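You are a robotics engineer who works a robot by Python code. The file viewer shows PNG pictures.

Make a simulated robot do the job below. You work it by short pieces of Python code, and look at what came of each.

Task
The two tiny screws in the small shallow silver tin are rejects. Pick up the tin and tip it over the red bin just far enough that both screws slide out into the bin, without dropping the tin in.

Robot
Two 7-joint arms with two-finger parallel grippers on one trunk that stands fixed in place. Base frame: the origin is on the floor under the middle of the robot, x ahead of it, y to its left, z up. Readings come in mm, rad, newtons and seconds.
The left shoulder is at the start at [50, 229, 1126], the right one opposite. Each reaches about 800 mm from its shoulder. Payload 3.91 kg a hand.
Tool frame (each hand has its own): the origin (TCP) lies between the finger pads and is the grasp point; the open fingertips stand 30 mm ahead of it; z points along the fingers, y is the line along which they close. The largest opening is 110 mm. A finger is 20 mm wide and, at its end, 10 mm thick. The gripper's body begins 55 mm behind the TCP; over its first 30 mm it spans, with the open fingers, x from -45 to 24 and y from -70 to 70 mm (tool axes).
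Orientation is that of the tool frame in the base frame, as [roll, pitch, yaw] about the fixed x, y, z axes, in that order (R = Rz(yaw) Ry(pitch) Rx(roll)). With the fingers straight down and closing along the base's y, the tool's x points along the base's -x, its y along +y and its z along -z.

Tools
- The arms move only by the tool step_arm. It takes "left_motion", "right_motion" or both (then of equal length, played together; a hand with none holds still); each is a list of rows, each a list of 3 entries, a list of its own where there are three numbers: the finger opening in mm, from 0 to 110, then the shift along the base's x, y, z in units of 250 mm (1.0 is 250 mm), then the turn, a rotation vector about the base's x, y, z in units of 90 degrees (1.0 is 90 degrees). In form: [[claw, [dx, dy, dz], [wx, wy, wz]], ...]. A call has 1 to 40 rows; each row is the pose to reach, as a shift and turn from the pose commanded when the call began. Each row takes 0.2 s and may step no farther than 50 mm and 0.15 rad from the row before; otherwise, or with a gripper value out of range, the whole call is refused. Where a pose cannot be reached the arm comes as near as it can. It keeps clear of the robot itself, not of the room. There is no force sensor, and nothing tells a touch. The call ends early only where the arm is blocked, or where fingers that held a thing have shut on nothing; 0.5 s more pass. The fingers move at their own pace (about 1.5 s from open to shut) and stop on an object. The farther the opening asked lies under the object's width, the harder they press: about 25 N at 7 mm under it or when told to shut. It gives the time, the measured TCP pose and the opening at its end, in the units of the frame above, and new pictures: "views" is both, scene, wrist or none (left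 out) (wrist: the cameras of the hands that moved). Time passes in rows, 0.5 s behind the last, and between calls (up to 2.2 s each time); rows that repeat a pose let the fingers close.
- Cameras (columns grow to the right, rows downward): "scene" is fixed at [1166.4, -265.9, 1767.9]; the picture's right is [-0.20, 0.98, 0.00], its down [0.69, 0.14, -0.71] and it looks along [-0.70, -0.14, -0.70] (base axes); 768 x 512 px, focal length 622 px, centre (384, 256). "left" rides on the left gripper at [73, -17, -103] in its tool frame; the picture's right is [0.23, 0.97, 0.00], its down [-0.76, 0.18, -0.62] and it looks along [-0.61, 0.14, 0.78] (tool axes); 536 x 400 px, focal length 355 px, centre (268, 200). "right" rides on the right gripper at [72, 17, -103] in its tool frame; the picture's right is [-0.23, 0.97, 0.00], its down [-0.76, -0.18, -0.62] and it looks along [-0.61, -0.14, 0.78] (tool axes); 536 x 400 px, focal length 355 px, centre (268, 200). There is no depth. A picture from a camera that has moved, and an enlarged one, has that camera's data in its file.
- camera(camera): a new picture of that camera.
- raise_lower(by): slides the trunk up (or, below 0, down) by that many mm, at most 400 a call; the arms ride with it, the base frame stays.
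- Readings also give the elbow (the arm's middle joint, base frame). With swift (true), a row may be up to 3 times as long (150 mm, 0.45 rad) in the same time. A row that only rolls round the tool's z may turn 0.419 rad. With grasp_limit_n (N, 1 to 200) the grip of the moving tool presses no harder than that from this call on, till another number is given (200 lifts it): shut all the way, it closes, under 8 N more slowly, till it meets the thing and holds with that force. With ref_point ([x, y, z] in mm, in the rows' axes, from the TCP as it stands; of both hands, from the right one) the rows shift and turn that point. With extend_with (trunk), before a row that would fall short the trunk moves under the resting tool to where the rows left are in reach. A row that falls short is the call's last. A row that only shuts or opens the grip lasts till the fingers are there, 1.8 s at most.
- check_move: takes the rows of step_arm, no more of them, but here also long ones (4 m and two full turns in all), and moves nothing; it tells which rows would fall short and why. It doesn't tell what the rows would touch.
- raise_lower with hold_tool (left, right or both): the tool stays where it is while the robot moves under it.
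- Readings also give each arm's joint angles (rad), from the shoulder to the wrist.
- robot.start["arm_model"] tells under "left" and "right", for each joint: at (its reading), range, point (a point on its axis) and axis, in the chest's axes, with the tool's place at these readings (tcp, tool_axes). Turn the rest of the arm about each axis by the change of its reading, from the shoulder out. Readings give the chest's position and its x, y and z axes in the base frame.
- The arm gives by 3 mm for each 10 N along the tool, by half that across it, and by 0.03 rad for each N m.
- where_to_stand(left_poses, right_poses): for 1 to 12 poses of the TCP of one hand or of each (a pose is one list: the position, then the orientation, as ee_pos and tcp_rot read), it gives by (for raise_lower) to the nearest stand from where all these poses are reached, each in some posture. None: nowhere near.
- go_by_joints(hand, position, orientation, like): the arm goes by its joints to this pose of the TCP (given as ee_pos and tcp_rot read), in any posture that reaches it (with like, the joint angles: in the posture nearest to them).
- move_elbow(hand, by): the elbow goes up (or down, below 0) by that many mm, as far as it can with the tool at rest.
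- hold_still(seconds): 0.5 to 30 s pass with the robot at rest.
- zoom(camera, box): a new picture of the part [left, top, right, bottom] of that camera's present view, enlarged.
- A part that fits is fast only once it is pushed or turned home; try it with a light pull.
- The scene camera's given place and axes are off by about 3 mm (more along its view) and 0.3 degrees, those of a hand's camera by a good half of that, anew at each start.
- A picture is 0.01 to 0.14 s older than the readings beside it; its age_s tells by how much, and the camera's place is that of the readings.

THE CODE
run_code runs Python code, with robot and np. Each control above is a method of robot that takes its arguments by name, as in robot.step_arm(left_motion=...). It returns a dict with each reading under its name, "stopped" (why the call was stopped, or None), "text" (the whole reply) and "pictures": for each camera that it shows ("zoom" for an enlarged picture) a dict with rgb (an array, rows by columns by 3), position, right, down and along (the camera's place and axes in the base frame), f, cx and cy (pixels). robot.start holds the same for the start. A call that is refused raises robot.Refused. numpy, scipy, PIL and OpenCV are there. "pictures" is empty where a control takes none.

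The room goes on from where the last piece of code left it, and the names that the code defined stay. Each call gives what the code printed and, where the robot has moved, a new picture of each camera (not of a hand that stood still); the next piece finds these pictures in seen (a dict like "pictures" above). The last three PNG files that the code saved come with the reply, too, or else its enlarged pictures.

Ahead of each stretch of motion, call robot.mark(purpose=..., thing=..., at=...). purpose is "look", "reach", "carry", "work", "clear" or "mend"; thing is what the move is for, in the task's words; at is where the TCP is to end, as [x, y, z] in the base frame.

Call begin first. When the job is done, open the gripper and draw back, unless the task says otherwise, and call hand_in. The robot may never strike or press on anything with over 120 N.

Request:
begin()

```text
The code runs in /workdir/runs/start0.
time: 0.0
left_ee_pos: [416.8, -3.5, 1229.5]
left_tcp_rot: [3.141, 0.001, -3.14]
left_grip_width: 109.8
left_joint angles: [2.089, 0.117, -1.319, 1.215, -1.155, 2.011, -1.881]
left_elbow: [319.5, 245.6, 1283.0]
right_ee_pos: [275.0, -313.3, 1333.1]
right_tcp_rot: [3.141, -0.001, -3.14]
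right_grip_width: 109.9
right_joint angles: [0.161, 2.51, 0.466, 1.545, -0.52, 2.011, -2.749]
right_elbow: [24.7, -405.6, 1380.5]
trunk travel left (down, up): [-346.0, 157.0]
chest position: [0.8, 0.1, 1126.4]
chest axes: [[1.0, 0.0, 0.0], [0.0, 1.0, 0.0], [0.0, 0.0, 1.0]]
at 0 s; pictures: scene, right, left
```

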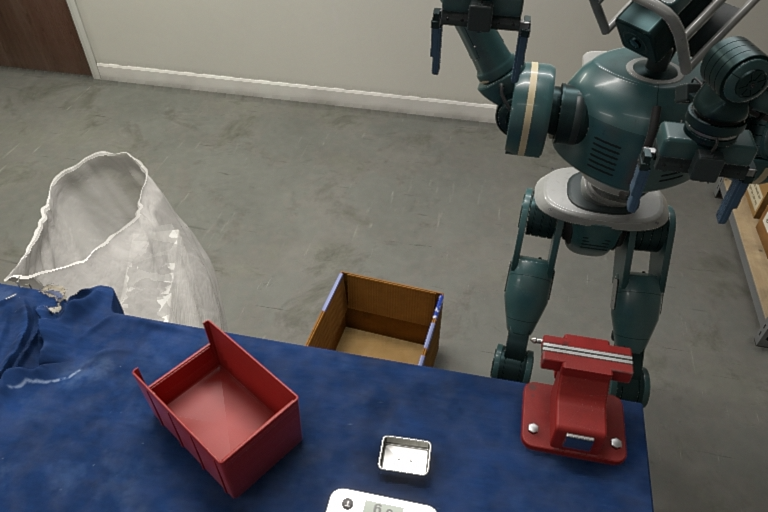

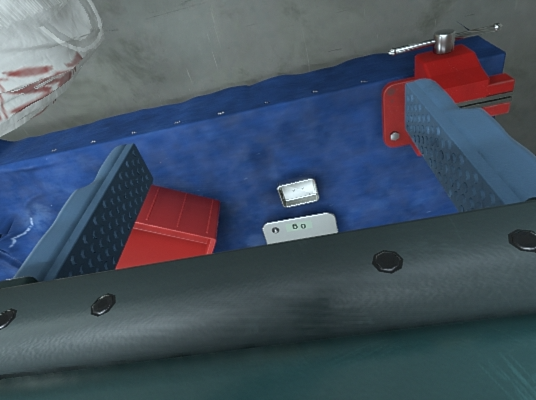

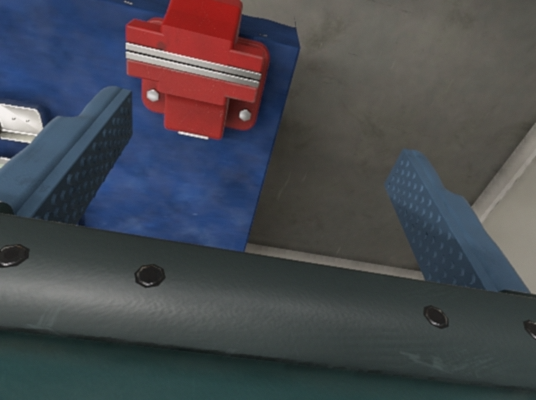

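```python
import json
from PIL import Image
print(robot.start.keys())
print(robot.start['arm_model'])
for k,p in robot.start['pictures'].items():
    print(k,{a:b for a,b in p.items() if a!='rgb'})
z1=robot.zoom(camera='scene',box=[350,420,470,500])['pictures']['zoom']
z2=robot.zoom(camera='scene',box=[100,305,340,505])['pictures']['zoom']
z3=robot.zoom(camera='right',box=[250,160,350,240])['pictures']['zoom']
for n,z in (('a',z1),('b',z2),('c',z3)):
    print({a:b for a,b in z.items() if a!='rgb'},z['rgb'].shape)
    Image.fromarray(z['rgb']).save(n+'.png')
```

```text
dict_keys(['stopped', 'text', 'time', 'left_ee_pos', 'left_tcp_rot', 'left_grip_width', 'left_joint angles', 'left_elbow', 'right_ee_pos', 'right_tcp_rot', 'right_grip_width', 'right_joint angles', 'right_elbow', 'trunk travel left (down, up)', 'chest position', 'chest axes', 'pictures', 'arm_model'])
{'left': {'at': [2.08829, 0.11729, -1.31982, 1.21545, -1.15454, 2.00992, -1.88112], 'range': [[-1.15192, 2.96706], [-0.40143, 2.56563], [-2.56563, 2.56563], [0.03491, 2.51327], [-2.86234, 2.86234], [-2.00713, 2.00713], [-3.00197, 3.00197]], 'point': [[50.0, 164.6, 0.0], [50.0, 229.0, 0.0], [130.3, 239.9, 45.7], [317.1, 246.0, 157.7], [360.1, 172.2, 205.9], [416.7, -3.5, 292.8], [416.7, -3.5, 237.8]], 'axis': [[0.0, -1.0, 0.0], [-0.4947, 0.0, 0.8691], [-0.8631, -0.117, -0.4913], [0.5045, -0.2466, -0.8275], [-0.2774, 0.8612, -0.4258], [0.9518, 0.3068, 0.0003], [-0.0005, 0.0006, 1.0]], 'slides': [False, False, False, False, False, False, False], 'tcp': [416.7, -3.6, 102.8], 'tool_axes': [[-1.0, -0.0015, -0.0005], [-0.0015, 1.0, -0.0006], [0.0005, -0.0006, -1.0]]}, 'right': {'at': [0.15987, 2.50978, 0.46565, 1.54392, -0.51976, 2.00992, -2.74907], 'range': [[-1.15192, 2.96706], [-0.40143, 2.56563], [-2.56563, 2.56563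], [0.03491, 2.51327], [-2.86234, 2.86234], [-2.00713, 2.00713], [-3.00197, 3.00197]], 'point': [[50.0, -164.6, 0.0], [50.0, -229.0, 0.0], [38.0, -283.9, 74.1], [27.0, -404.8, 255.0], [104.2, -383.6, 311.6], [274.8, -313.0, 398.4], [274.8, -313.0, 343.4]], 'axis': [[0.0, -1.0, 0.0], [-0.9872, 0.0, -0.1592], [-0.1285, -0.5906, 0.7967], [-0.5273, 0.7211, 0.4495], [0.8362, 0.3463, 0.4254], [-0.3826, 0.9239, 0.0001], [0.0001, 0.0001, -1.0]], 'slides': [False, False, False, False, False, False, False], 'tcp': [274.8, -312.9, 208.4], 'tool_axes': [[-1.0, -0.0001, -0.0001], [-0.0001, 1.0, 0.0001], [0.0001, 0.0001, -1.0]]}}
scene {'position': array([1166.4, -265.9, 1767.9]), 'right': array([-0.2028,  0.9792,  0.    ]), 'down': array([ 0.6851,  0.1419, -0.7145]), 'along': array([-0.6996, -0.1449, -0.6996]), 'f': 622.4, 'cx': 384.0, 'cy': 256.0, 'age_s': 0.028}
right {'position': array([ 202.3, -296.8, 1436.3]), 'right': array([0.2283, 0.9736, 0.0019]), 'down': array([ 0.7609, -0.1796,  0.6235]), 'along': array([ 0.6074, -0.141 , -0.7818]), 'f': 354.6, 'cx': 268.0, 'cy': 200.0, 'age_s': 0.032}
left {'position': array([ 343.3,  -21. , 1331.1]), 'right': array([-2.284e-01,  9.735e-01,  4.000e-04]), 'down': array([0.7612, 0.1784, 0.6237]), 'along': array([ 0.6071,  0.1427, -0.7818]), 'f': 354.6, 'cx': 268.0, 'cy': 200.0, 'age_s': 0.053}
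{'position': array([1166.4, -265.9, 1767.9]), 'right': array([-0.2028,  0.9792,  0.    ]), 'down': array([ 0.6851,  0.1419, -0.7145]), 'along': array([-0.6996, -0.1449, -0.6996]), 'f': 3983.4, 'cx': 217.6, 'cy': -1049.6, 'age_s': 0.028} (512, 768, 3)
{'position': array([1166.4, -265.9, 1767.9]), 'right': array([-0.2028,  0.9792,  0.    ]), 'down': array([ 0.6851,  0.1419, -0.7145]), 'along': array([-0.6996, -0.1449, -0.6996]), 'f': 1593.4, 'cx': 803.8, 'cy': -125.4, 'age_s': 0.028} (512, 768, 3)
{'position': array([ 202.3, -296.8, 1436.3]), 'right': array([0.2283, 0.9736, 0.0019]), 'down': array([ 0.7609, -0.1796,  0.6235]), 'along': array([ 0.6074, -0.141 , -0.7818]), 'f': 1772.8, 'cx': 108.0, 'cy': 200.0, 'age_s': 0.032} (400, 536, 3)
at 0 s; pictures: a.png, b.png, c.png
```

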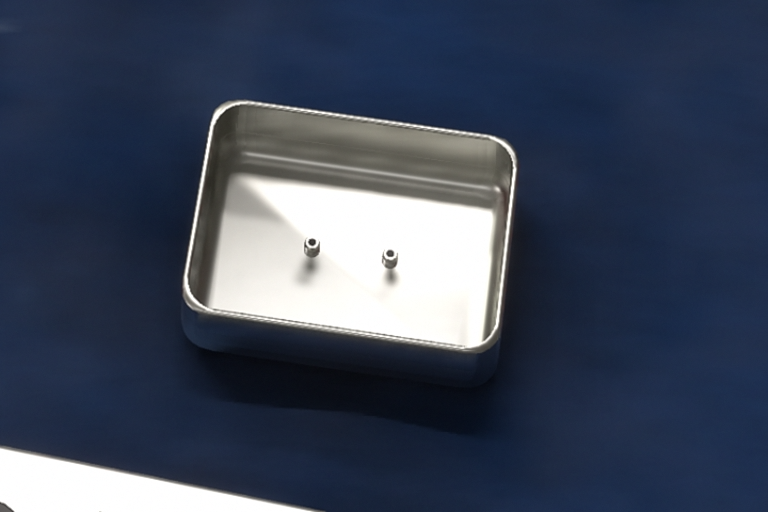

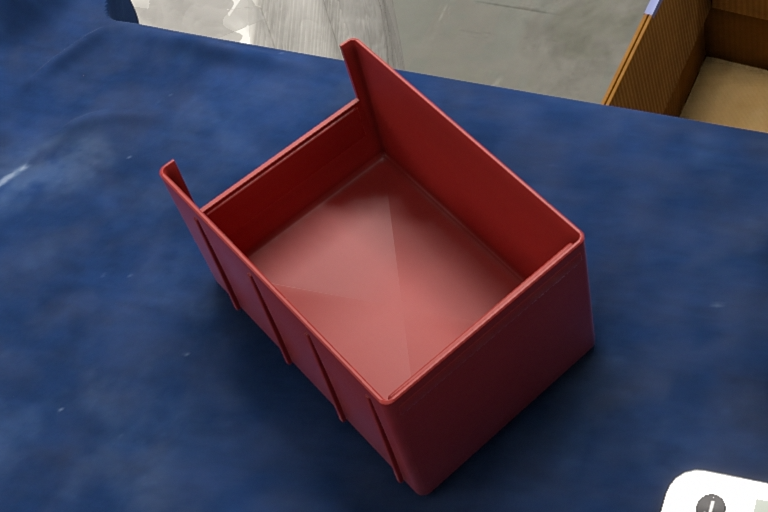

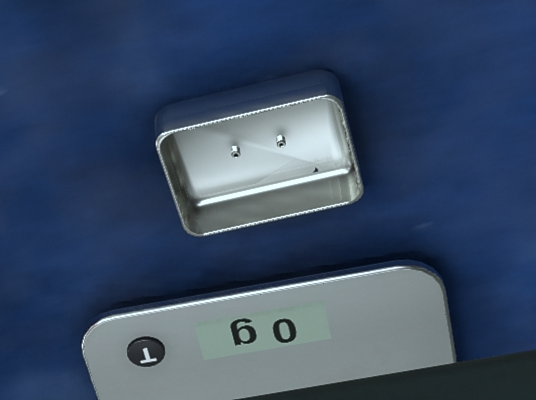

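```python
def ray(p,u,v):
    d=p['along']+p['right']*(u-p['cx'])/p['f']+p['down']*(v-p['cy'])/p['f']
    return np.array(p['position'],float),d/np.linalg.norm(d)
def tri(*obs):
    A=np.zeros((3,3));b=np.zeros(3);R=[]
    for p,u,v in obs:
        o,d=ray(p,u,v);M=np.eye(3)-np.outer(d,d);A+=M;b+=M@o;R.append((o,M))
    x=np.linalg.solve(A,b)
    return x.round(1),[round(float(np.linalg.norm(M@(x-o))),1) for o,M in R]
def onz(p,u,v,z):
    o,d=ray(p,u,v);return (o+d*(z-o[2])/d[2]).round(1)
def proj(p,X):
    d=np.array(X,float)-p['position'];z=d@p['along']
    return np.array([p['cx']+p['f']*(d@p['right'])/z,p['cy']+p['f']*(d@p['down'])/z])
print(tri((z1,312,242),(z3,236,153)))
print(tri((z1,390,253),(z3,282,143)))
# rim corners
print('far-left',tri((z1,221,105),(z3,159,137)))
print('far-right',tri((z1,510,143),(z3,338,98)))
print('near-right',tri((z1,493,346),(z3,360,198)))
print('near-left',tri((z1,189,305),(z3,190,234)))
z4=robot.zoom(camera='right',box=[100,170,240,280])['pictures']['zoom']
z5=robot.zoom(camera='left',box=[0,80,100,170])['pictures']['zoom']
z6=robot.zoom(camera='scene',box=[300,420,460,512])['pictures']['zoom']
for n,z in (('a',z4),('b',z5),('c',z6)):
    Image.fromarray(z['rgb']).save(n+'.png')
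```

```text
(array([ 672.5, -345.8,  814.4]), [2.4, 2.4])
(array([ 671.6, -325.4,  814.6]), [2.2, 2.2])
far-left (array([ 646.5, -375.1,  827.7]), [2.4, 2.4])
far-right (array([ 642.9, -298.7,  829.1]), [1.4, 1.4])
near-right (array([ 698.3, -295.9,  829. ]), [2.8, 2.8])
near-left (array([ 702.2, -372.4,  827.7]), [3.0, 3.0])
at 0 s; pictures: a.png, b.png, c.png
```

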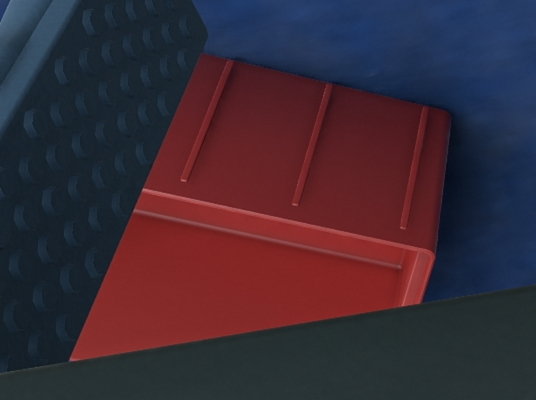

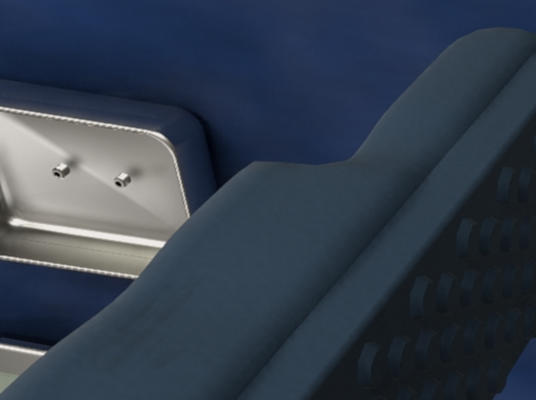

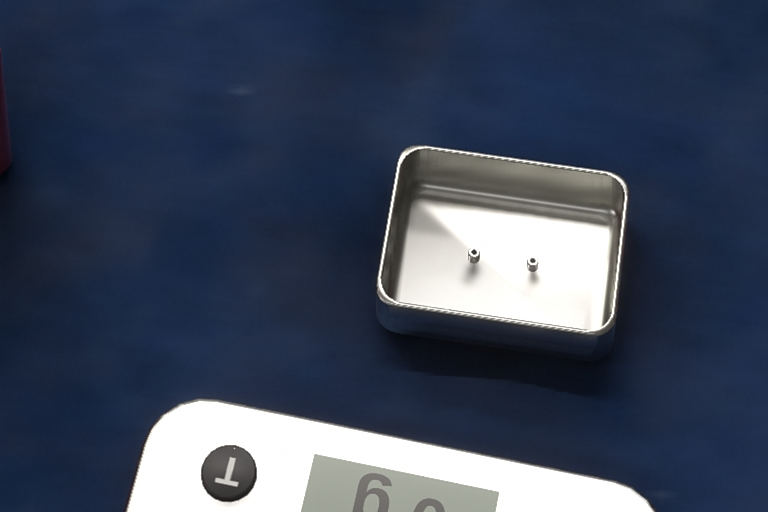

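```python
print(tri((z1,312,242),(z3,236,153),(z5,58,173)), tri((z3,236,153),(z5,58,173)), tri((z1,312,242),(z5,58,173)))
print(tri((z1,390,253),(z3,282,143),(z5,120,183)), tri((z3,282,143),(z5,120,183)))
print('bin top corner',tri((z2,582,235),(z4,432,253)))
print('bin bottom corner',tri((z2,594,347),(z4,450,113)))
for zz in (900,910,920):
    print(zz,[onz(z2,u,v,zz) for u,v in ((582,235),(388,402),(163,170),(353,41))])
print([onz(z2,u,v,808) for u,v in ((594,347),(424,494),(385,155),(236,309))])
S=robot.start['pictures']['scene']
print('scale',tri((z6,229,470),(z3,146,352)))
for zz in (808,825):
    print([onz(z6,u,v,zz) for u,v in ((200,400),(630,483),(120,510))])
print('table edge',[onz(S,u,v,808) for u,v in ((230,333),(480,376),(642,404),(652,510))])
print('vise',tri((S,533,428),(robot.start['pictures']['left'],152,96)))
print(onz(S,543,336,920),onz(S,540,368,920))
```

```text
(array([ 672.5, -347.4,  818.4]), [4.6, 2.4, 4.4]) (array([ 668.3, -347.9,  823.9]), [2.3, 2.3]) (array([ 673.7, -346.5,  821.1]), [4.2, 4.2])
(array([ 671.7, -327. ,  818.5]), [4.4, 2.3, 4.3]) (array([ 667.3, -327.5,  824.1]), [2.2, 2.2])
bin top corner (array([ 665.7, -509.8,  934.1]), [2.7, 2.7])
bin bottom corner (array([ 669.7, -514.1,  805.7]), [3.4, 3.4])
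900 [array([ 646. , -516.9,  900. ]), array([ 777.1, -593.6,  900. ]), array([ 654.2, -800.4,  900. ]), array([ 526.7, -722.3,  900. ])]
910 [array([ 652. , -514.1,  910. ]), array([ 781.6, -589.8,  910. ]), array([ 660.1, -794.2,  910. ]), array([ 534., -717.,  910.])]
920 [array([ 658. , -511.2,  920. ]), array([ 786. , -586.1,  920. ]), array([ 666., -788.,  920.]), array([ 541.4, -711.8,  920. ])]
[array([ 671.6, -510. ,  808. ]), array([ 788.3, -583.3,  808. ]), array([ 554.9, -704.7,  808. ]), array([ 693.6, -754.4,  808. ])]
scale (array([ 768.6, -407.7,  827.2]), [2.4, 2.4])
[array([ 739.7, -423.2,  808. ]), array([ 738.4, -279.1,  808. ]), array([ 780.6, -439.4,  808. ])]
[array([ 747.3, -420.5,  825. ]), array([ 746. , -278.9,  825. ]), array([ 787.5, -436.3,  825. ])]
table edge [array([ 478.6, -716.2,  808. ]), array([ 480. , -227.5,  808. ]), array([481.1,  59.5, 808. ]), array([675.1,  58.2, 808. ])]
vise (array([ 581.8, -135.2,  831.8]), [4.0, 4.0])
[ 455.7 -133.6  920. ] [ 524.3 -136.8  920. ]
at 0 s; pictures: none, as the robot has not moved
```

```python
g1=robot.zoom(camera='scene',box=[590,60,768,240])['pictures']['zoom']
g2=robot.zoom(camera='scene',box=[410,0,560,100])['pictures']['zoom']
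Image.fromarray(g1['rgb']).save('a.png');Image.fromarray(g2['rgb']).save('b.png')
from scipy.spatial.transform import Rotation as Ro
def Rof(r): return Ro.from_euler('xyz',r).as_matrix()
Pl=np.array(robot.start['left_ee_pos']);Rl=Rof(robot.start['left_tcp_rot'])
for q in ([0,0,0],[0,55,30],[0,-55,30],[-45,70,-55],[-45,-70,-55],[-45,70,-85],[-45,-70,-85],[73,-17,-103],[0,0,-135],[0,0,-190]):
    print(q,proj(g1,Pl+Rl@q).round())
```

```text
[0, 0, 0] [515. 370.]
[0, 55, 30] [611. 431.]
[0, -55, 30] [381. 403.]
[-45, 70, -55] [735. 353.]
[-45, -70, -55] [406. 315.]
[-45, 70, -85] [764. 298.]
[-45, -70, -85] [426. 260.]
[73, -17, -103] [529. 101.]
[0, 0, -135] [617. 124.]
[0, 0, -190] [667.   6.]
at 0 s; pictures: a.png, b.png
```

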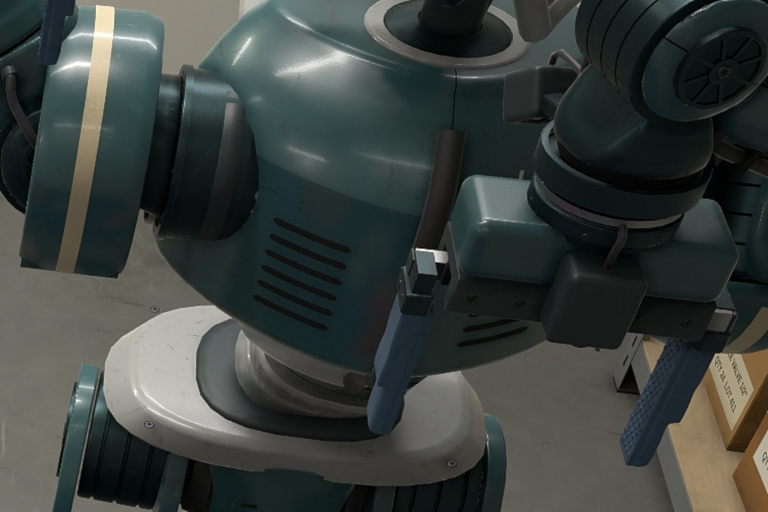

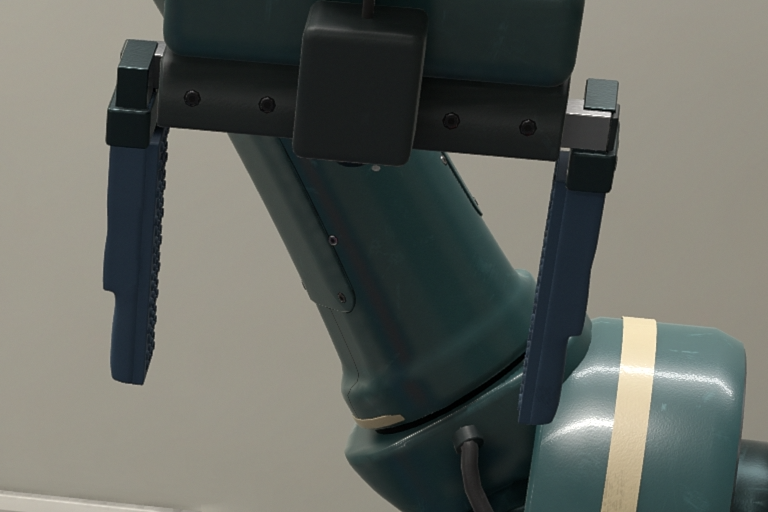

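```python
d2r=np.pi/180
def Rz(a): return Ro.from_rotvec([0,0,a*d2r]).as_matrix()
def Ry(a): return Ro.from_rotvec([0,a*d2r,0]).as_matrix()
def tool(yaw,alpha,roll=0):
    # alpha: lean from straight down toward the heading; camera on top at roll 0
    return Rz(yaw)@Ry(-alpha)@np.diag([1.,-1,-1])@Rz(roll)
cmdP=np.array(robot.start['right_ee_pos'],float);cmdR=Rof(robot.start['right_tcp_rot'])
def rows_of(poses):
    rows=[];pp,pr=cmdP,cmdR;ms=mr=0
    for g,P,R in poses:
        ms=max(ms,np.linalg.norm(P-pp));mr=max(mr,Ro.from_matrix(R@pr.T).magnitude());pp,pr=P,R
        rows.append([float(g),((P-cmdP)/250).tolist(),(Ro.from_matrix(R@cmdR.T).as_rotvec()/(np.pi/2)).tolist()])
    print('rows',len(rows),'max step',round(ms,1),round(mr,3))
    return rows
def go(poses,**kw):
    global cmdP,cmdR,last
    last=robot.step_arm(right_motion=rows_of(poses),**kw)
    cmdP,cmdR=poses[-1][1].copy(),poses[-1][2].copy()
    print(last['text']);return last
def trap(n,k=3):
    v=np.ones(n)
    for i in range(min(k,n)):
        v[i]=min(v[i],(i+1)/(k+1));v[-1-i]=min(v[-1-i],(i+1)/(k+1))
    return np.cumsum(v)/v.sum()
AL=55;YAW=2.8
Rg=tool(YAW,AL);print(Rg.round(2))
Pg=np.array([653,-337,840.])
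Ppre=Pg-Rg[:,2]*50+np.array([0,0,30])
print(Ppre, np.abs(tool(0,0,-180)-cmdR).max())
app=[(110,cmdP+(Ppre-cmdP)*s,tool(YAW*s,AL*s,-180*(1-s))) for s in trap(25,2)]
print(robot.check_move(right_motion=rows_of(app))['text'])
AM=robot.start['arm_model']['right']
def fk(q,chest=np.array([0.8,0.1,1126.4])):
    R=np.eye(3);t=np.zeros(3);pts=[]
    for i in range(7):
        p=np.array(AM['point'][i]);pts.append(R@p+t+chest)
        r=Ro.from_rotvec(np.array(AM['axis'][i])*(q[i]-AM['at'][i])).as_matrix()
        t=t+R@(p-r@p);R=R@r
    return R@np.array(AM['tcp'])+t+chest,R@np.array(AM['tool_axes']).T,pts
from scipy.optimize import least_squares
lo,hi=np.array(AM['range']).T
def ik(P,R,q0):
    q0=np.clip(q0,lo+1e-3,hi-1e-3)
    def f(q):
        p,r,_=fk(q);return np.r_[(p-P)/100,Ro.from_matrix(r@R.T).as_rotvec()*3,(q-q0)*0.03,(q-(lo+hi)/2)*0.004]
    s=least_squares(f,q0,bounds=(lo,hi));return s.x,np.linalg.norm(s.fun[:6])
q=np.array(AM['at'])
for i,(g,P,R) in enumerate(app):
    q,e=ik(P,R,q)
    if i%3==0: print(i,q.round(2),round(e,3),fk(q)[2][3].round())
```

```text
[[ 0.57  0.05  0.82]
 [ 0.03 -1.    0.04]
 [ 0.82  0.   -0.57]]
[ 612.09129554 -339.00076944  898.67882182] 0.001592652120160559
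rows 25 max step 23.9 0.142
every row is in reach
0 [ 0.17  2.5   0.45  1.57 -0.53  1.98 -2.7 ] 0.0 [  27. -408. 1379.]
3 [ 0.18  2.48  0.35  1.73 -0.6   1.7  -2.37] 0.0 [  25. -414. 1375.]
6 [ 0.16  2.49  0.22  1.87 -0.67  1.37 -1.97] 0.0 [  31. -414. 1375.]
9 [ 0.08  2.53  0.1   1.97 -0.74  1.02 -1.57] 0.0 [  51. -406. 1381.]
12 [-0.07  2.57  0.02  2.03 -0.85  0.66 -1.11] 0.0 [  89. -397. 1385.]
15 [-0.28  2.57  0.01  2.02 -1.19  0.36 -0.42] 0.001 [ 142. -398. 1371.]
18 [-0.57  2.34  0.22  1.95 -1.99  0.41  0.57] 0.001 [ 185. -449. 1299.]
21 [-1.03  2.16  0.61  1.81 -2.45  0.5   1.15] 0.0 [ 214. -480. 1206.]
24 [-1.15  2.27  0.56  1.67 -2.86  0.42  1.88] 0.033 [ 248. -458. 1196.]
at 0 s; pictures: scene
```

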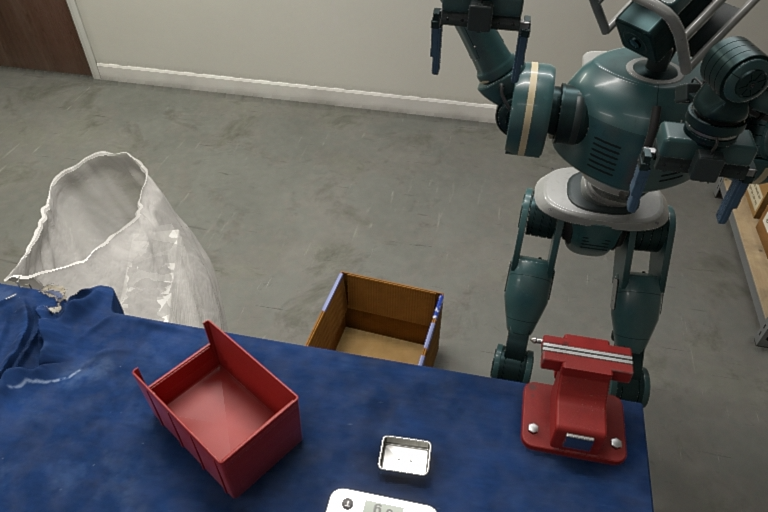

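```python
ZT=808.;ZB=934.
binc=np.array([onz(z2,u,v,ZB) for u,v in ((584,235),(388,405),(161,170),(353,39))]);print(binc)
bc=binc.mean(0);ax_l=(binc[0]+binc[1]-binc[2]-binc[3]);L=np.linalg.norm(ax_l)/2;ax_l/=2*L
ax_w=np.array([ax_l[1],-ax_l[0],0]);W=((binc[1]+binc[2]-binc[0]-binc[3])@ax_w)/2
print(bc,ax_l,L,W,np.degrees(np.arctan2(ax_w[1],ax_w[0])))
tinC=np.array([672.5,-336.5,ZT]);Rt=Rz(YAW)
def tin2tool(p): return Rg.T@(tinC+Rt@np.array(p,float)-Pg)
def box(x,y,z,n=6):
    return np.array([[a,b,c] for a in np.linspace(*x,n) for b in np.linspace(*y,n) for c in np.linspace(*z,n)])
def parts():
    return {'fing':np.r_[box((-10,10),(40,54),(-55,30),9),box((-10,10),(-54,-40),(-55,30),9)],
     'body':box((-28,28),(-68,68),(-115,-55),8),'bump':box((-45,-24),(-20,20),(-100,-55)),
     'cam':box((50,100),(-8,42),(-135,-85)),'wrist':box((-42,42),(-42,42),(-230,-115)),
     'tin':np.array([tin2tool(p) for p in box((-30,30),(-40,40),(0,22),7)])}
def bindist(X):
    a=(X-bc)@ax_l;b=(X-bc)@ax_w;h=np.maximum(X[:,2]-ZB,0)
    da=np.abs(a)-L/2;db=np.abs(b)-W/2
    d=np.where((da<0)&(db<0),-np.maximum(da,db),np.hypot(np.maximum(da,0),np.maximum(db,0)))
    return np.hypot(d,h).min()
def info(P,R):
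    u=(R@Rg.T@Rt).T@np.array([0,0,1.])
    th=np.degrees(np.arccos(u[2]));be=np.degrees(np.arctan2(-u[0],-u[1]))
    lp=P+R@tin2tool([28,38,22])
    return 'tilt %.0f dir %.0f lip(l,w,z) %.0f %.0f %.0f '%(th,be,(lp-bc)@ax_l,(lp-bc)@ax_w,lp[2])+str({k:round(bindist(P+v@R.T)) for k,v in parts().items()})+str(P.round())
def pour_pose(al,roll,l,w,z,yaw=-35):
    R=tool(yaw,al,roll);lp=bc+ax_l*l+ax_w*w;lp[2]=z
    return lp-R@tin2tool([28,38,22]),R
seq=[]
for al,roll,l,w,z in [(55,0,45,25,985),(55,-30,40,20,955),(57,-60,30,15,935),(60,-90,20,10,928),(65,-110,15,5,928),(70,-125,12,5,932),(75,-135,10,5,938),(82,-145,10,5,945)]:
    P,R=pour_pose(al,roll,l,w,z);print(al,roll,info(P,R));seq.append((70,P,R))
full=app[2::3]+[app[-1],(110,Pg,Rg),(70,Pg+[0,-30,160],Rg)]+seq
print(robot.check_move(right_motion=rows_of(full))['text'])
```

```text
[[ 666.1 -505.9  934. ]
 [ 794.  -580.1  934. ]
 [ 674.5 -780.7  934. ]
 [ 550.1 -705.1  934. ]]
[ 671.175 -642.95   934.   ] [0.50753805 0.86162935 0.        ] 232.00231141089952 146.70914178832163 -30.499978980103045
55 0 tilt 0 dir -88 lip(l,w,z) 45 25 985 {'fing': 63, 'body': 70, 'bump': 60, 'cam': 151, 'wrist': 114, 'tin': 45}[ 655. -620.  995.]
55 -30 tilt 24 dir 9 lip(l,w,z) 40 20 955 {'fing': 38, 'body': 38, 'bump': 44, 'cam': 130, 'wrist': 98, 'tin': 37}[ 656. -633.  982.]
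57 -60 tilt 49 dir 16 lip(l,w,z) 30 15 935 {'fing': 20, 'body': 27, 'bump': 42, 'cam': 106, 'wrist': 90, 'tin': 38}[ 659. -639.  979.]
60 -90 tilt 73 dir 25 lip(l,w,z) 20 10 928 {'fing': 20, 'body': 24, 'bump': 59, 'cam': 85, 'wrist': 89, 'tin': 39}[ 663. -635.  983.]
65 -110 tilt 91 dir 32 lip(l,w,z) 15 5 928 {'fing': 16, 'body': 26, 'bump': 64, 'cam': 58, 'wrist': 86, 'tin': 43}[ 662. -624.  985.]
70 -125 tilt 104 dir 37 lip(l,w,z) 12 5 932 {'fing': 17, 'body': 26, 'bump': 69, 'cam': 49, 'wrist': 84, 'tin': 48}[ 662. -614.  986.]
75 -135 tilt 114 dir 41 lip(l,w,z) 10 5 938 {'fing': 19, 'body': 26, 'bump': 72, 'cam': 48, 'wrist': 84, 'tin': 52}[ 661. -607.  988.]
82 -145 tilt 126 dir 46 lip(l,w,z) 10 5 945 {'fing': 20, 'body': 25, 'bump': 71, 'cam': 46, 'wrist': 82, 'tin': 55}[ 660. -598.  988.]
rows 19 max step 253.4 0.66
right hand would fall short: row 10, 11, 12, 14, 15, 19 (row 10: joint 1, 5 at its end (1 is at the shoulder); short by 69.0 mm and 0.0 rad; another posture of the arm reaches the last pose; with extend_with the robot looks for a place from which the rows are in reach)
at 0 s; pictures: scene
```

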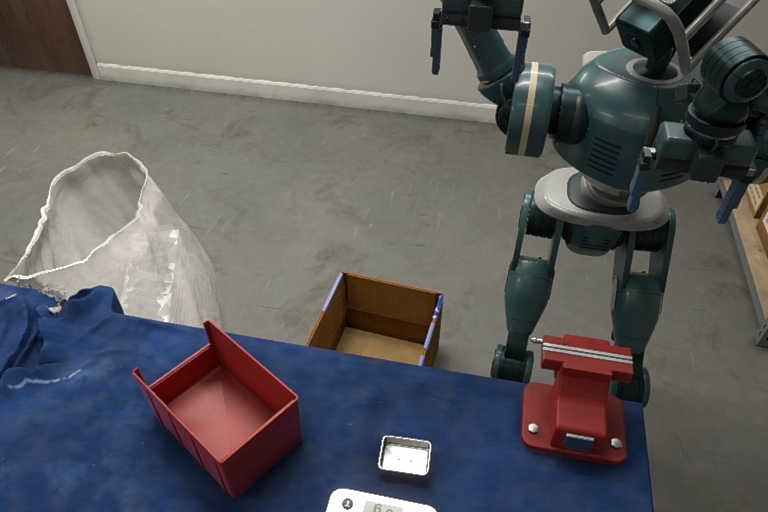

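```python
rng=np.random.default_rng(0)
def interp(a,b,n):
    rv=Ro.from_matrix(b[2]@a[2].T).as_rotvec()
    return [(a[0]+(b[0]-a[0])*s,a[1]+(b[1]-a[1])*s,Ro.from_rotvec(rv*s).as_matrix()@a[2]) for s in np.arange(1,n+1)/n]
way=[(110,Ppre,Rg),(110,Pg,Rg),(70,Pg+[0,-30,160],Rg)]+seq
dense=sum([interp(a,b,2) for a,b in zip(way[:-1],way[1:])],[])
sol=[]
for t in range(40):
    q,e=ik(Ppre,Rg,rng.uniform(lo,hi))
    q,e=ik(Ppre,Rg,q)
    if e<0.005: sol.append(q)
q0=np.array(AM['at'])
for q in sorted(sol,key=lambda q:np.abs(q-q0).sum()):
    el=fk(q)[2][3]
    if el[1]>-300: continue
    qq=q;Q=[];em=0
    for g,P,R in dense:
        qq,e=ik(P,R,qq);Q.append(qq);em=max(em,e)
    Q=np.array(Q)
    path=np.array([fk(q0+(q-q0)*s)[0] for s in np.linspace(0,1,15)]);d=(Ppre-cmdP)/np.linalg.norm(Ppre-cmdP)
    dev=np.linalg.norm(np.cross(path-cmdP,d),axis=1).max()
    print(q.round(2),el.round(),'err %.3f margin %.2f minj6 %.2f dev %.0f'%(em,np.minimum(Q-lo,hi-Q).min(),np.abs(Q[:,5]).min(),dev),Q[-1].round(2))
```

```text
[-1.15  2.29  0.54  1.67  0.22 -0.42 -1.19] [ 251. -456. 1198.] err 0.349 margin 0.00 minj6 0.08 dev 163 [-1.15  2.53  0.    1.14  0.11 -0.67 -2.85]
[-1.01  2.57  0.17  1.67 -0.21 -0.42 -0.43] [ 283. -395. 1248.] err 0.349 margin 0.00 minj6 0.08 dev 111 [-1.15  2.53  0.    1.14  0.11 -0.67 -2.85]
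[ 0.55  0.82 -0.48  1.67  0.58 -0.91 -2.69] [ 180. -449.  949.] err 0.414 margin 0.00 minj6 0.38 dev 231 [ 1.75  0.88 -2.57  0.98 -0.25 -0.62 -3.  ]
[ 0.88  1.03 -1.02  1.67  0.61 -0.74 -2.36] [ 191. -486. 1024.] err 0.414 margin 0.00 minj6 0.38 dev 209 [ 1.75  0.88 -2.57  0.98 -0.25 -0.62 -3.  ]
[ 0.43  0.4   0.    1.67 -2.71  1.13 -0.  ] [ 187. -350.  875.] err 0.333 margin 0.00 minj6 0.55 dev 216 [ 1.88  0.84 -2.57  1.07 -2.86  0.65 -0.4 ]
[ 0.47  0.66 -0.26  1.67 -2.61  1.    0.27] [ 179. -415.  913.] err 0.333 margin 0.00 minj6 0.55 dev 223 [ 1.88  0.84 -2.57  1.07 -2.86  0.65 -0.4 ]
[ 0.63  0.9  -0.63  1.67 -2.54  0.86  0.56] [ 182. -465.  973.] err 0.333 margin 0.00 minj6 0.55 dev 242 [ 1.88  0.84 -2.57  1.07 -2.86  0.65 -0.4 ]
[ 0.91  1.04 -1.06  1.67 -2.53  0.73  0.81] [ 192. -488. 1028.] err 0.333 margin 0.00 minj6 0.55 dev 266 [ 1.88  0.84 -2.57  1.07 -2.86  0.65 -0.4 ]
[ 1.05  1.07 -1.25  1.67 -2.53  0.69  0.9 ] [ 197. -492. 1049.] err 0.333 margin 0.00 minj6 0.55 dev 277 [ 1.88  0.84 -2.57  1.07 -2.86  0.65 -0.4 ]
[ 1.33  1.09 -1.62  1.67 -2.56  0.61  1.09] [ 207. -494. 1086.] err 0.333 margin 0.00 minj6 0.48 dev 296 [ 1.88  0.84 -2.57  1.07 -2.86  0.65 -0.4 ]
[ 0.44  0.26  0.13  1.67  0.36 -1.18  2.99] [ 195. -312.  864.] err 0.001 margin 0.00 minj6 0.56 dev 283 [ 0.68  0.61 -0.    1.13 -0.21 -0.56  1.28]
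[ 1.65  1.04 -2.07  1.67 -2.64  0.52  1.36] [ 222. -488. 1131.] err 0.333 margin 0.00 minj6 0.42 dev 310 [ 1.88  0.84 -2.57  1.07 -2.86  0.65 -0.4 ]
at 0 s; pictures: none, as the robot has not moved
```

```python
LIP=[28,-38,22]
def info(P,R):
    u=(R@Rg.T@Rt).T@np.array([0,0,1.])
    th=np.degrees(np.arccos(np.clip(u[2],-1,1)));be=np.degrees(np.arctan2(-u[0],u[1]))
    lp=P+R@tin2tool(LIP)
    return 'tilt %.0f dir %.0f lip(l,w,z) %.0f %.0f %.0f '%(th,be,(lp-bc)@ax_l,(lp-bc)@ax_w,lp[2])+str({k:round(bindist(P+v@R.T)) for k,v in parts().items()})+str(P.round())
def pour_pose(al,roll,l,w,z,yaw=-28):
    R=tool(yaw,al,roll);lp=bc+ax_l*l+ax_w*w;lp[2]=z
    return lp-R@tin2tool(LIP),R
seq=[]
for al,roll,l,w,z in [(55,0,-5,20,980),(55,30,0,16,952),(57,60,8,10,935),(60,90,16,6,929),(65,110,22,4,930),(70,125,25,4,933),(75,135,25,4,938),(82,145,25,4,944)]:
    P,R=pour_pose(al,roll,l,w,z);print(al,roll,info(P,R));seq.append((70,P,R))
way=[(110,Ppre,Rg),(110,Pg,Rg),(70,Pg+[0,-30,160],Rg)]+seq
dense=sum([interp(a,b,2) for a,b in zip(way[:-1],way[1:])],[])
for qs in ([0.55,0.82,-0.48,1.67,0.58,-0.91,-2.69],[0.7,0.95,-0.75,1.67,0.6,-0.8,-2.5],[0.88,1.03,-1.02,1.67,0.61,-0.74,-2.36]):
    q,e=ik(Ppre,Rg,np.array(qs));print('start',q.round(2))
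    qq=q
    for i,(g,P,R) in enumerate(dense):
        qq,e=ik(P,R,qq)
        if i%4==1: print('  ',i,qq.round(2),round(e,3),fk(qq)[2][3].round())
    print(np.array([fk(q0+(q-q0)*s)[0] for s in np.linspace(0,1,9)]).round().tolist())
```

```text
55 0 tilt 0 dir -92 lip(l,w,z) -5 20 980 {'fing': 43, 'body': 66, 'bump': 57, 'cam': 146, 'wrist': 113, 'tin': 40}[ 662. -601.  990.]
55 30 tilt 24 dir 9 lip(l,w,z) -0 16 952 {'fing': 33, 'body': 38, 'bump': 43, 'cam': 113, 'wrist': 98, 'tin': 34}[ 674. -597.  980.]
57 60 tilt 49 dir 16 lip(l,w,z) 8 10 935 {'fing': 18, 'body': 31, 'bump': 43, 'cam': 84, 'wrist': 93, 'tin': 34}[ 679. -598.  979.]
60 90 tilt 73 dir 25 lip(l,w,z) 16 6 929 {'fing': 19, 'body': 29, 'bump': 61, 'cam': 65, 'wrist': 93, 'tin': 40}[ 676. -606.  985.]
65 110 tilt 91 dir 32 lip(l,w,z) 22 4 930 {'fing': 18, 'body': 28, 'bump': 67, 'cam': 55, 'wrist': 89, 'tin': 44}[ 668. -611.  988.]
70 125 tilt 104 dir 37 lip(l,w,z) 25 4 933 {'fing': 18, 'body': 27, 'bump': 71, 'cam': 53, 'wrist': 86, 'tin': 49}[ 660. -616.  988.]
75 135 tilt 114 dir 41 lip(l,w,z) 25 4 938 {'fing': 20, 'body': 27, 'bump': 72, 'cam': 52, 'wrist': 85, 'tin': 52}[ 652. -620.  989.]
82 145 tilt 126 dir 46 lip(l,w,z) 25 4 944 {'fing': 19, 'body': 25, 'bump': 71, 'cam': 51, 'wrist': 84, 'tin': 54}[ 643. -623.  988.]
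start [ 0.56  0.83 -0.5   1.67  0.58 -0.91 -2.68]
   1 [ 0.63  0.71 -0.6   1.39  0.55 -0.73 -2.75] 0.0 [ 207. -421.  939.]
   5 [ 1.04  0.87 -0.54  0.95  0.61 -0.91 -2.76] 0.0 [ 239. -459. 1036.]
   9 [ 1.01  0.73 -0.3   0.86  0.43 -0.87 -1.83] 0.0 [ 260. -430. 1017.]
   13 [ 0.87  0.66 -0.    0.98  0.29 -0.79 -1.07] 0.0 [ 251. -418.  982.]
   17 [ 0.72  0.59  0.21  1.09  0.23 -0.63 -0.73] 0.0 [ 235. -404.  947.]
[[276.0, -313.0, 1335.0], [330.0, -321.0, 1322.0], [384.0, -341.0, 1329.0], [438.0, -383.0, 1334.0], [493.0, -442.0, 1310.0], [548.0, -490.0, 1241.0], [595.0, -496.0, 1132.0], [621.0, -444.0, 1007.0], [612.0, -339.0, 899.0]]
start [ 0.71  0.96 -0.77  1.67  0.61 -0.81 -2.5 ]
   1 [ 0.75  0.8  -0.84  1.39  0.57 -0.66 -2.56] 0.0 [ 214. -442.  970.]
   5 [ 1.12  0.93 -0.76  0.95  0.71 -0.86 -2.68] 0.0 [ 233. -470. 1054.]
   9 [ 1.05  0.8  -0.52  0.86  0.55 -0.83 -1.73] 0.0 [ 253. -445. 1032.]
   13 [ 0.88  0.76 -0.22  0.98  0.38 -0.76 -0.92] 0.0 [ 238. -440.  997.]
   17 [ 0.71  0.7   0.02  1.09  0.26 -0.6  -0.53] 0.0 [ 219. -429.  959.]
[[276.0, -313.0, 1335.0], [326.0, -326.0, 1320.0], [379.0, -349.0, 1323.0], [434.0, -390.0, 1322.0], [489.0, -443.0, 1295.0], [545.0, -484.0, 1227.0], [594.0, -485.0, 1123.0], [621.0, -434.0, 1005.0], [612.0, -339.0, 899.0]]
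start [ 0.88  1.03 -1.02  1.67  0.61 -0.74 -2.35]
   1 [ 0.88  0.87 -1.08  1.39  0.57 -0.6  -2.4 ] 0.0 [ 222. -454.  998.]
   5 [ 1.21  0.98 -0.98  0.95  0.81 -0.81 -2.61] 0.0 [ 230. -477. 1071.]
   9 [ 1.12  0.87 -0.74  0.86  0.66 -0.79 -1.64] 0.0 [ 247. -456. 1048.]
   13 [ 0.93  0.86 -0.44  0.98  0.47 -0.71 -0.78] 0.0 [ 229. -457. 1015.]
   17 [ 0.72  0.81 -0.18  1.09  0.28 -0.57 -0.33] 0.0 [ 207. -452.  977.]
[[276.0, -313.0, 1335.0], [323.0, -332.0, 1320.0], [374.0, -359.0, 1318.0], [428.0, -402.0, 1312.0], [484.0, -451.0, 1281.0], [541.0, -484.0, 1212.0], [591.0, -478.0, 1113.0], [619.0, -426.0, 1000.0], [612.0, -339.0, 899.0]]
at 0 s; pictures: none, as the robot has not moved
```

```python
Ppre=Pg-Rg[:,2]*65+np.array([0,0,50]);print(Ppre)
qpre,e=ik(Ppre,Rg,np.array([0.75,0.98,-0.83,1.67,0.6,-0.8,-2.45]));print(qpre.round(2),e)
allp=np.vstack([v for k,v in parts().items() if k!='tin']+[box((-10,10),(-70,70),(-55,30))])
for s in np.linspace(0.5,1,11):
    P,R,pts=fk(q0+(qpre-q0)*s);X=P+allp@R.T
    print(round(s,2),P.round(),round(bindist(X)),X[:,2].min().round(),X[:,1].max().round(),pts[3].round())
```

```text
[ 599.8186842  -339.60100027  927.28246836]
[ 0.78  1.04 -0.82  1.75  0.66 -0.85 -2.45] 7.722681055647538e-05
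0.5 [ 482. -431. 1304.] 356 1214.0 -385.0 [  42. -533. 1188.]
0.55 [ 504. -449. 1284.] 328 1180.0 -395.0 [  51. -537. 1167.]
0.6 [ 526. -465. 1258.] 300 1146.0 -404.0 [  62. -539. 1146.]
0.65 [ 547. -475. 1225.] 271 1116.0 -409.0 [  73. -539. 1125.]
0.7 [ 566. -478. 1187.] 235 1091.0 -410.0 [  86. -537. 1106.]
0.75 [ 584. -473. 1145.] 203 1070.0 -404.0 [ 100. -533. 1087.]
0.8 [ 597. -461. 1100.] 166 1050.0 -389.0 [ 115. -527. 1070.]
0.85 [ 607. -440. 1054.] 121 1015.0 -368.0 [ 131. -520. 1054.]
0.9 [ 611. -412. 1009.] 74 980.0 -341.0 [ 147. -511. 1039.]
0.95 [ 609. -378.  966.] 68 940.0 -307.0 [ 163. -501. 1026.]
1.0 [ 600. -340.  927.] 103 902.0 -268.0 [ 180. -488. 1014.]
at 0 s; pictures: none, as the robot has not moved
```

```python
robot.mark(purpose='reach',thing='small shallow silver tin',at=Pg.tolist())
last=robot.go_by_joints(hand='right',position=Ppre.tolist(),orientation=Ro.from_matrix(Rg).as_euler('xyz').tolist(),like=qpre.tolist())
print(last['text'])
cmdP,cmdR=Ppre.copy(),Rg.copy()
```

```text
time: 4.2
left_ee_pos: [416.8, -3.5, 1229.5]
left_tcp_rot: [3.141, 0.001, -3.14]
left_grip_width: 109.8
left_joint angles: [2.089, 0.117, -1.319, 1.213, -1.154, 2.011, -1.881]
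left_elbow: [319.5, 245.6, 1283.0]
right_ee_pos: [599.5, -340.0, 927.6]
right_tcp_rot: [3.139, -0.958, 0.051]
right_grip_width: 109.9
right_joint angles: [0.791, 1.042, -0.833, 1.752, 0.667, -0.848, -2.45]
right_elbow: [178.2, -489.7, 1015.4]
trunk travel left (down, up): [-346.0, 157.0]
chest position: [1.0, -0.5, 1124.2]
chest axes: [[1.0, 0.0, 0.0], [0.0, 1.0, 0.0], [0.0, 0.0, 1.0]]
at 4 s; pictures: scene, right
```

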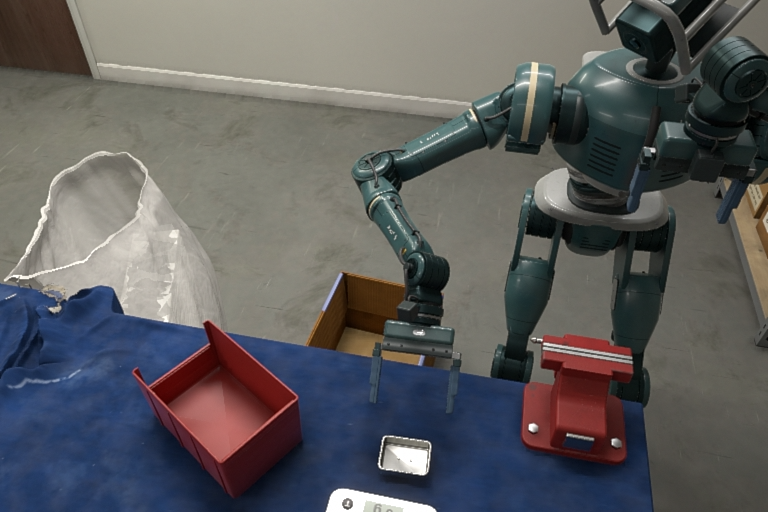

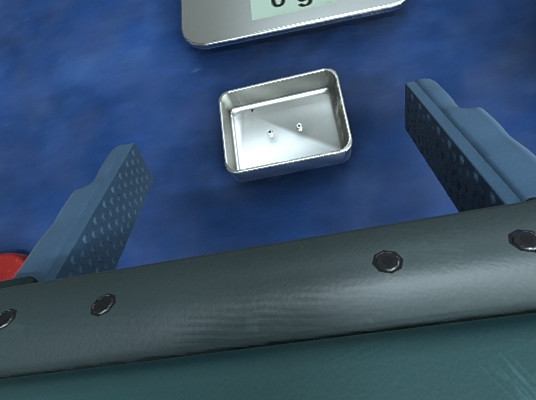

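```python
w1=robot.zoom(camera='right',box=[200,60,374,190])['pictures']['zoom']
s1=robot.zoom(camera='scene',box=[335,380,500,490])['pictures']['zoom']
Image.fromarray(w1['rgb']).resize((1072,800),Image.LANCZOS).save('a.png');Image.fromarray(s1['rgb']).resize((1536,1024),Image.LANCZOS).save('b.png')
Pn=np.array(last['right_ee_pos']);Rn=Rof(last['right_tcp_rot'])
for q in ([10,55,30],[-10,55,30],[10,-55,30],[-10,-55,30]):
    print(q,(2*proj(s1,Pn+Rn@q)).round(),proj(seen['right'],Pn+Rn@q).round())
```

```text
[10, 55, 30] [359. 155.] [404.  93.]
[-10, 55, 30] [371. 151.] [404. 138.]
[10, -55, 30] [1004.  243.] [141. 149.]
[-10, -55, 30] [1003.  237.] [160. 185.]
at 4 s; pictures: a.png, b.png
```

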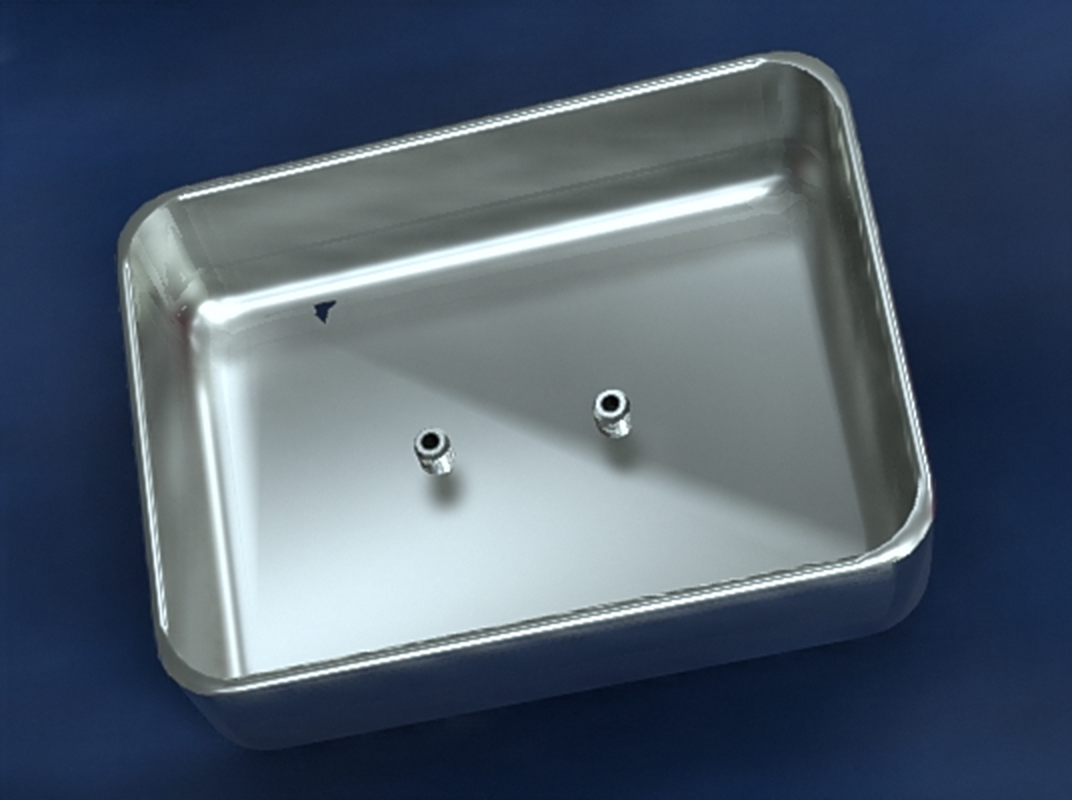

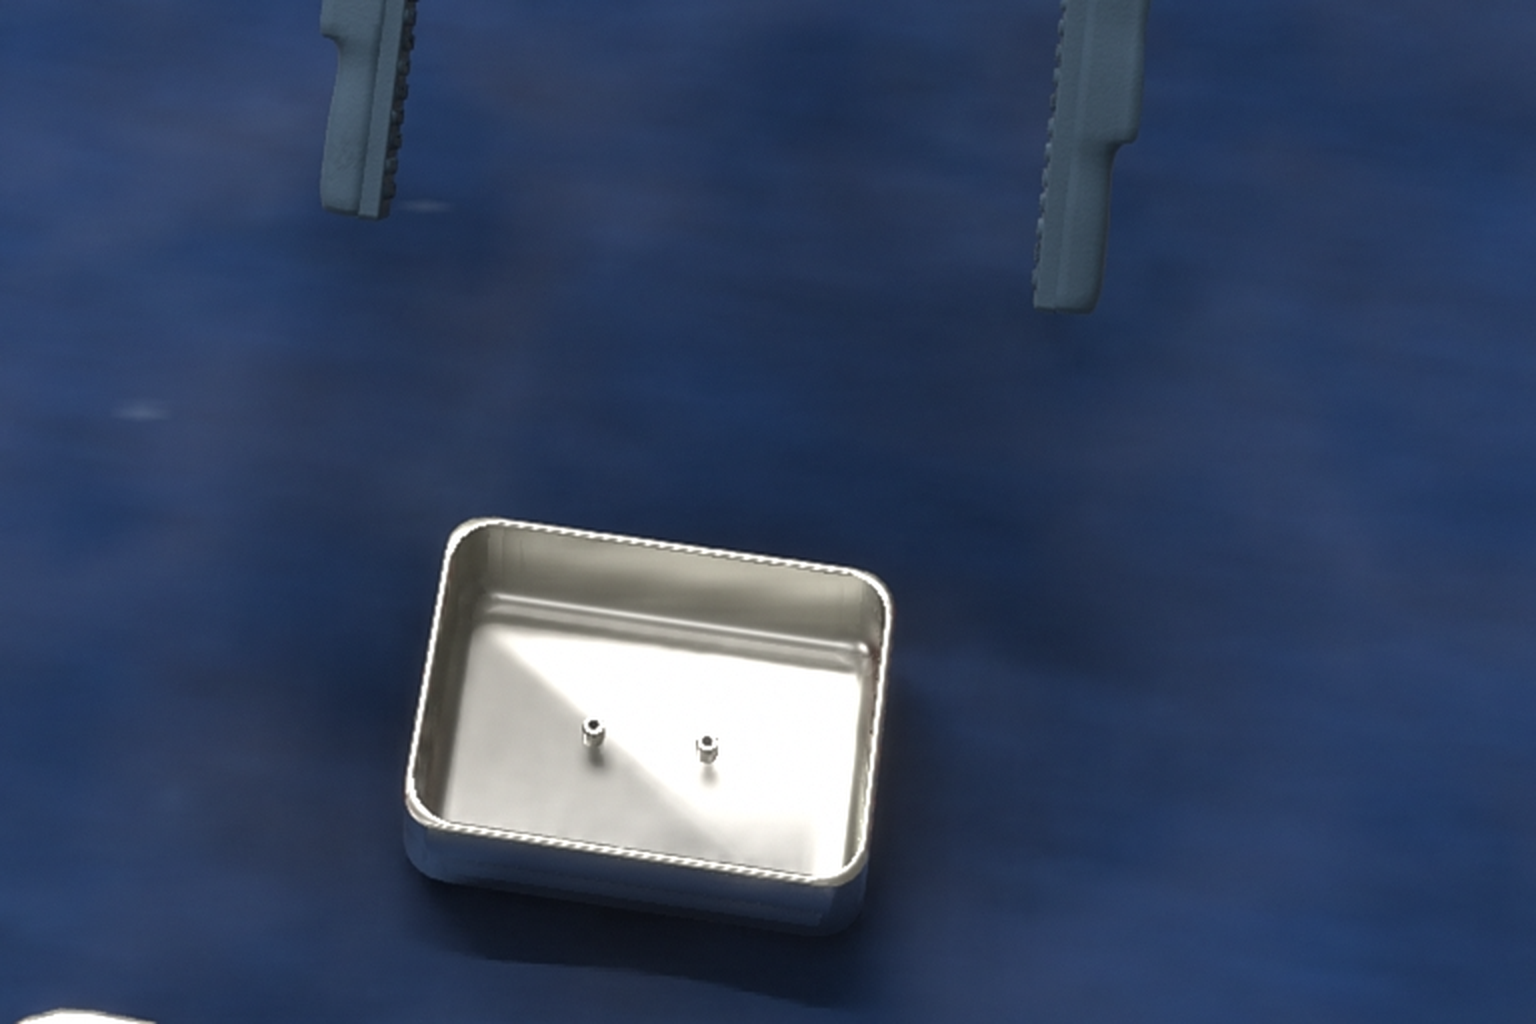

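```python
f1=robot.zoom(camera='right',box=[70,120,204,220])['pictures']['zoom']
f2=robot.zoom(camera='right',box=[370,60,504,160])['pictures']['zoom']
import cv2
def draw(p,pts,k=2):
    im=cv2.resize(p['rgb'],None,fx=k,fy=k,interpolation=cv2.INTER_CUBIC)
    for X in pts:
        u=proj(p,X)*k;cv2.circle(im,(int(round(u[0])),int(round(u[1]))),3,(255,255,0),-1)
    return im
tips=[Pn+Rn@np.array([x,y,z]) for x in(-10,10) for y in (-55,55) for z in (30,20,10,0)]
Image.fromarray(draw(f1,tips)).save('a.png');Image.fromarray(draw(f2,tips)).save('b.png')
P0=np.array(robot.start['right_ee_pos']);R0=Rof(robot.start['right_tcp_rot'])
Image.fromarray(draw(g2,[P0+R0@np.array([x,y,z]) for x in(-10,10) for y in (-55,55) for z in (30,0,-55)])).save('c.png')
```

```text
at 4 s; pictures: a.png, b.png, c.png
```

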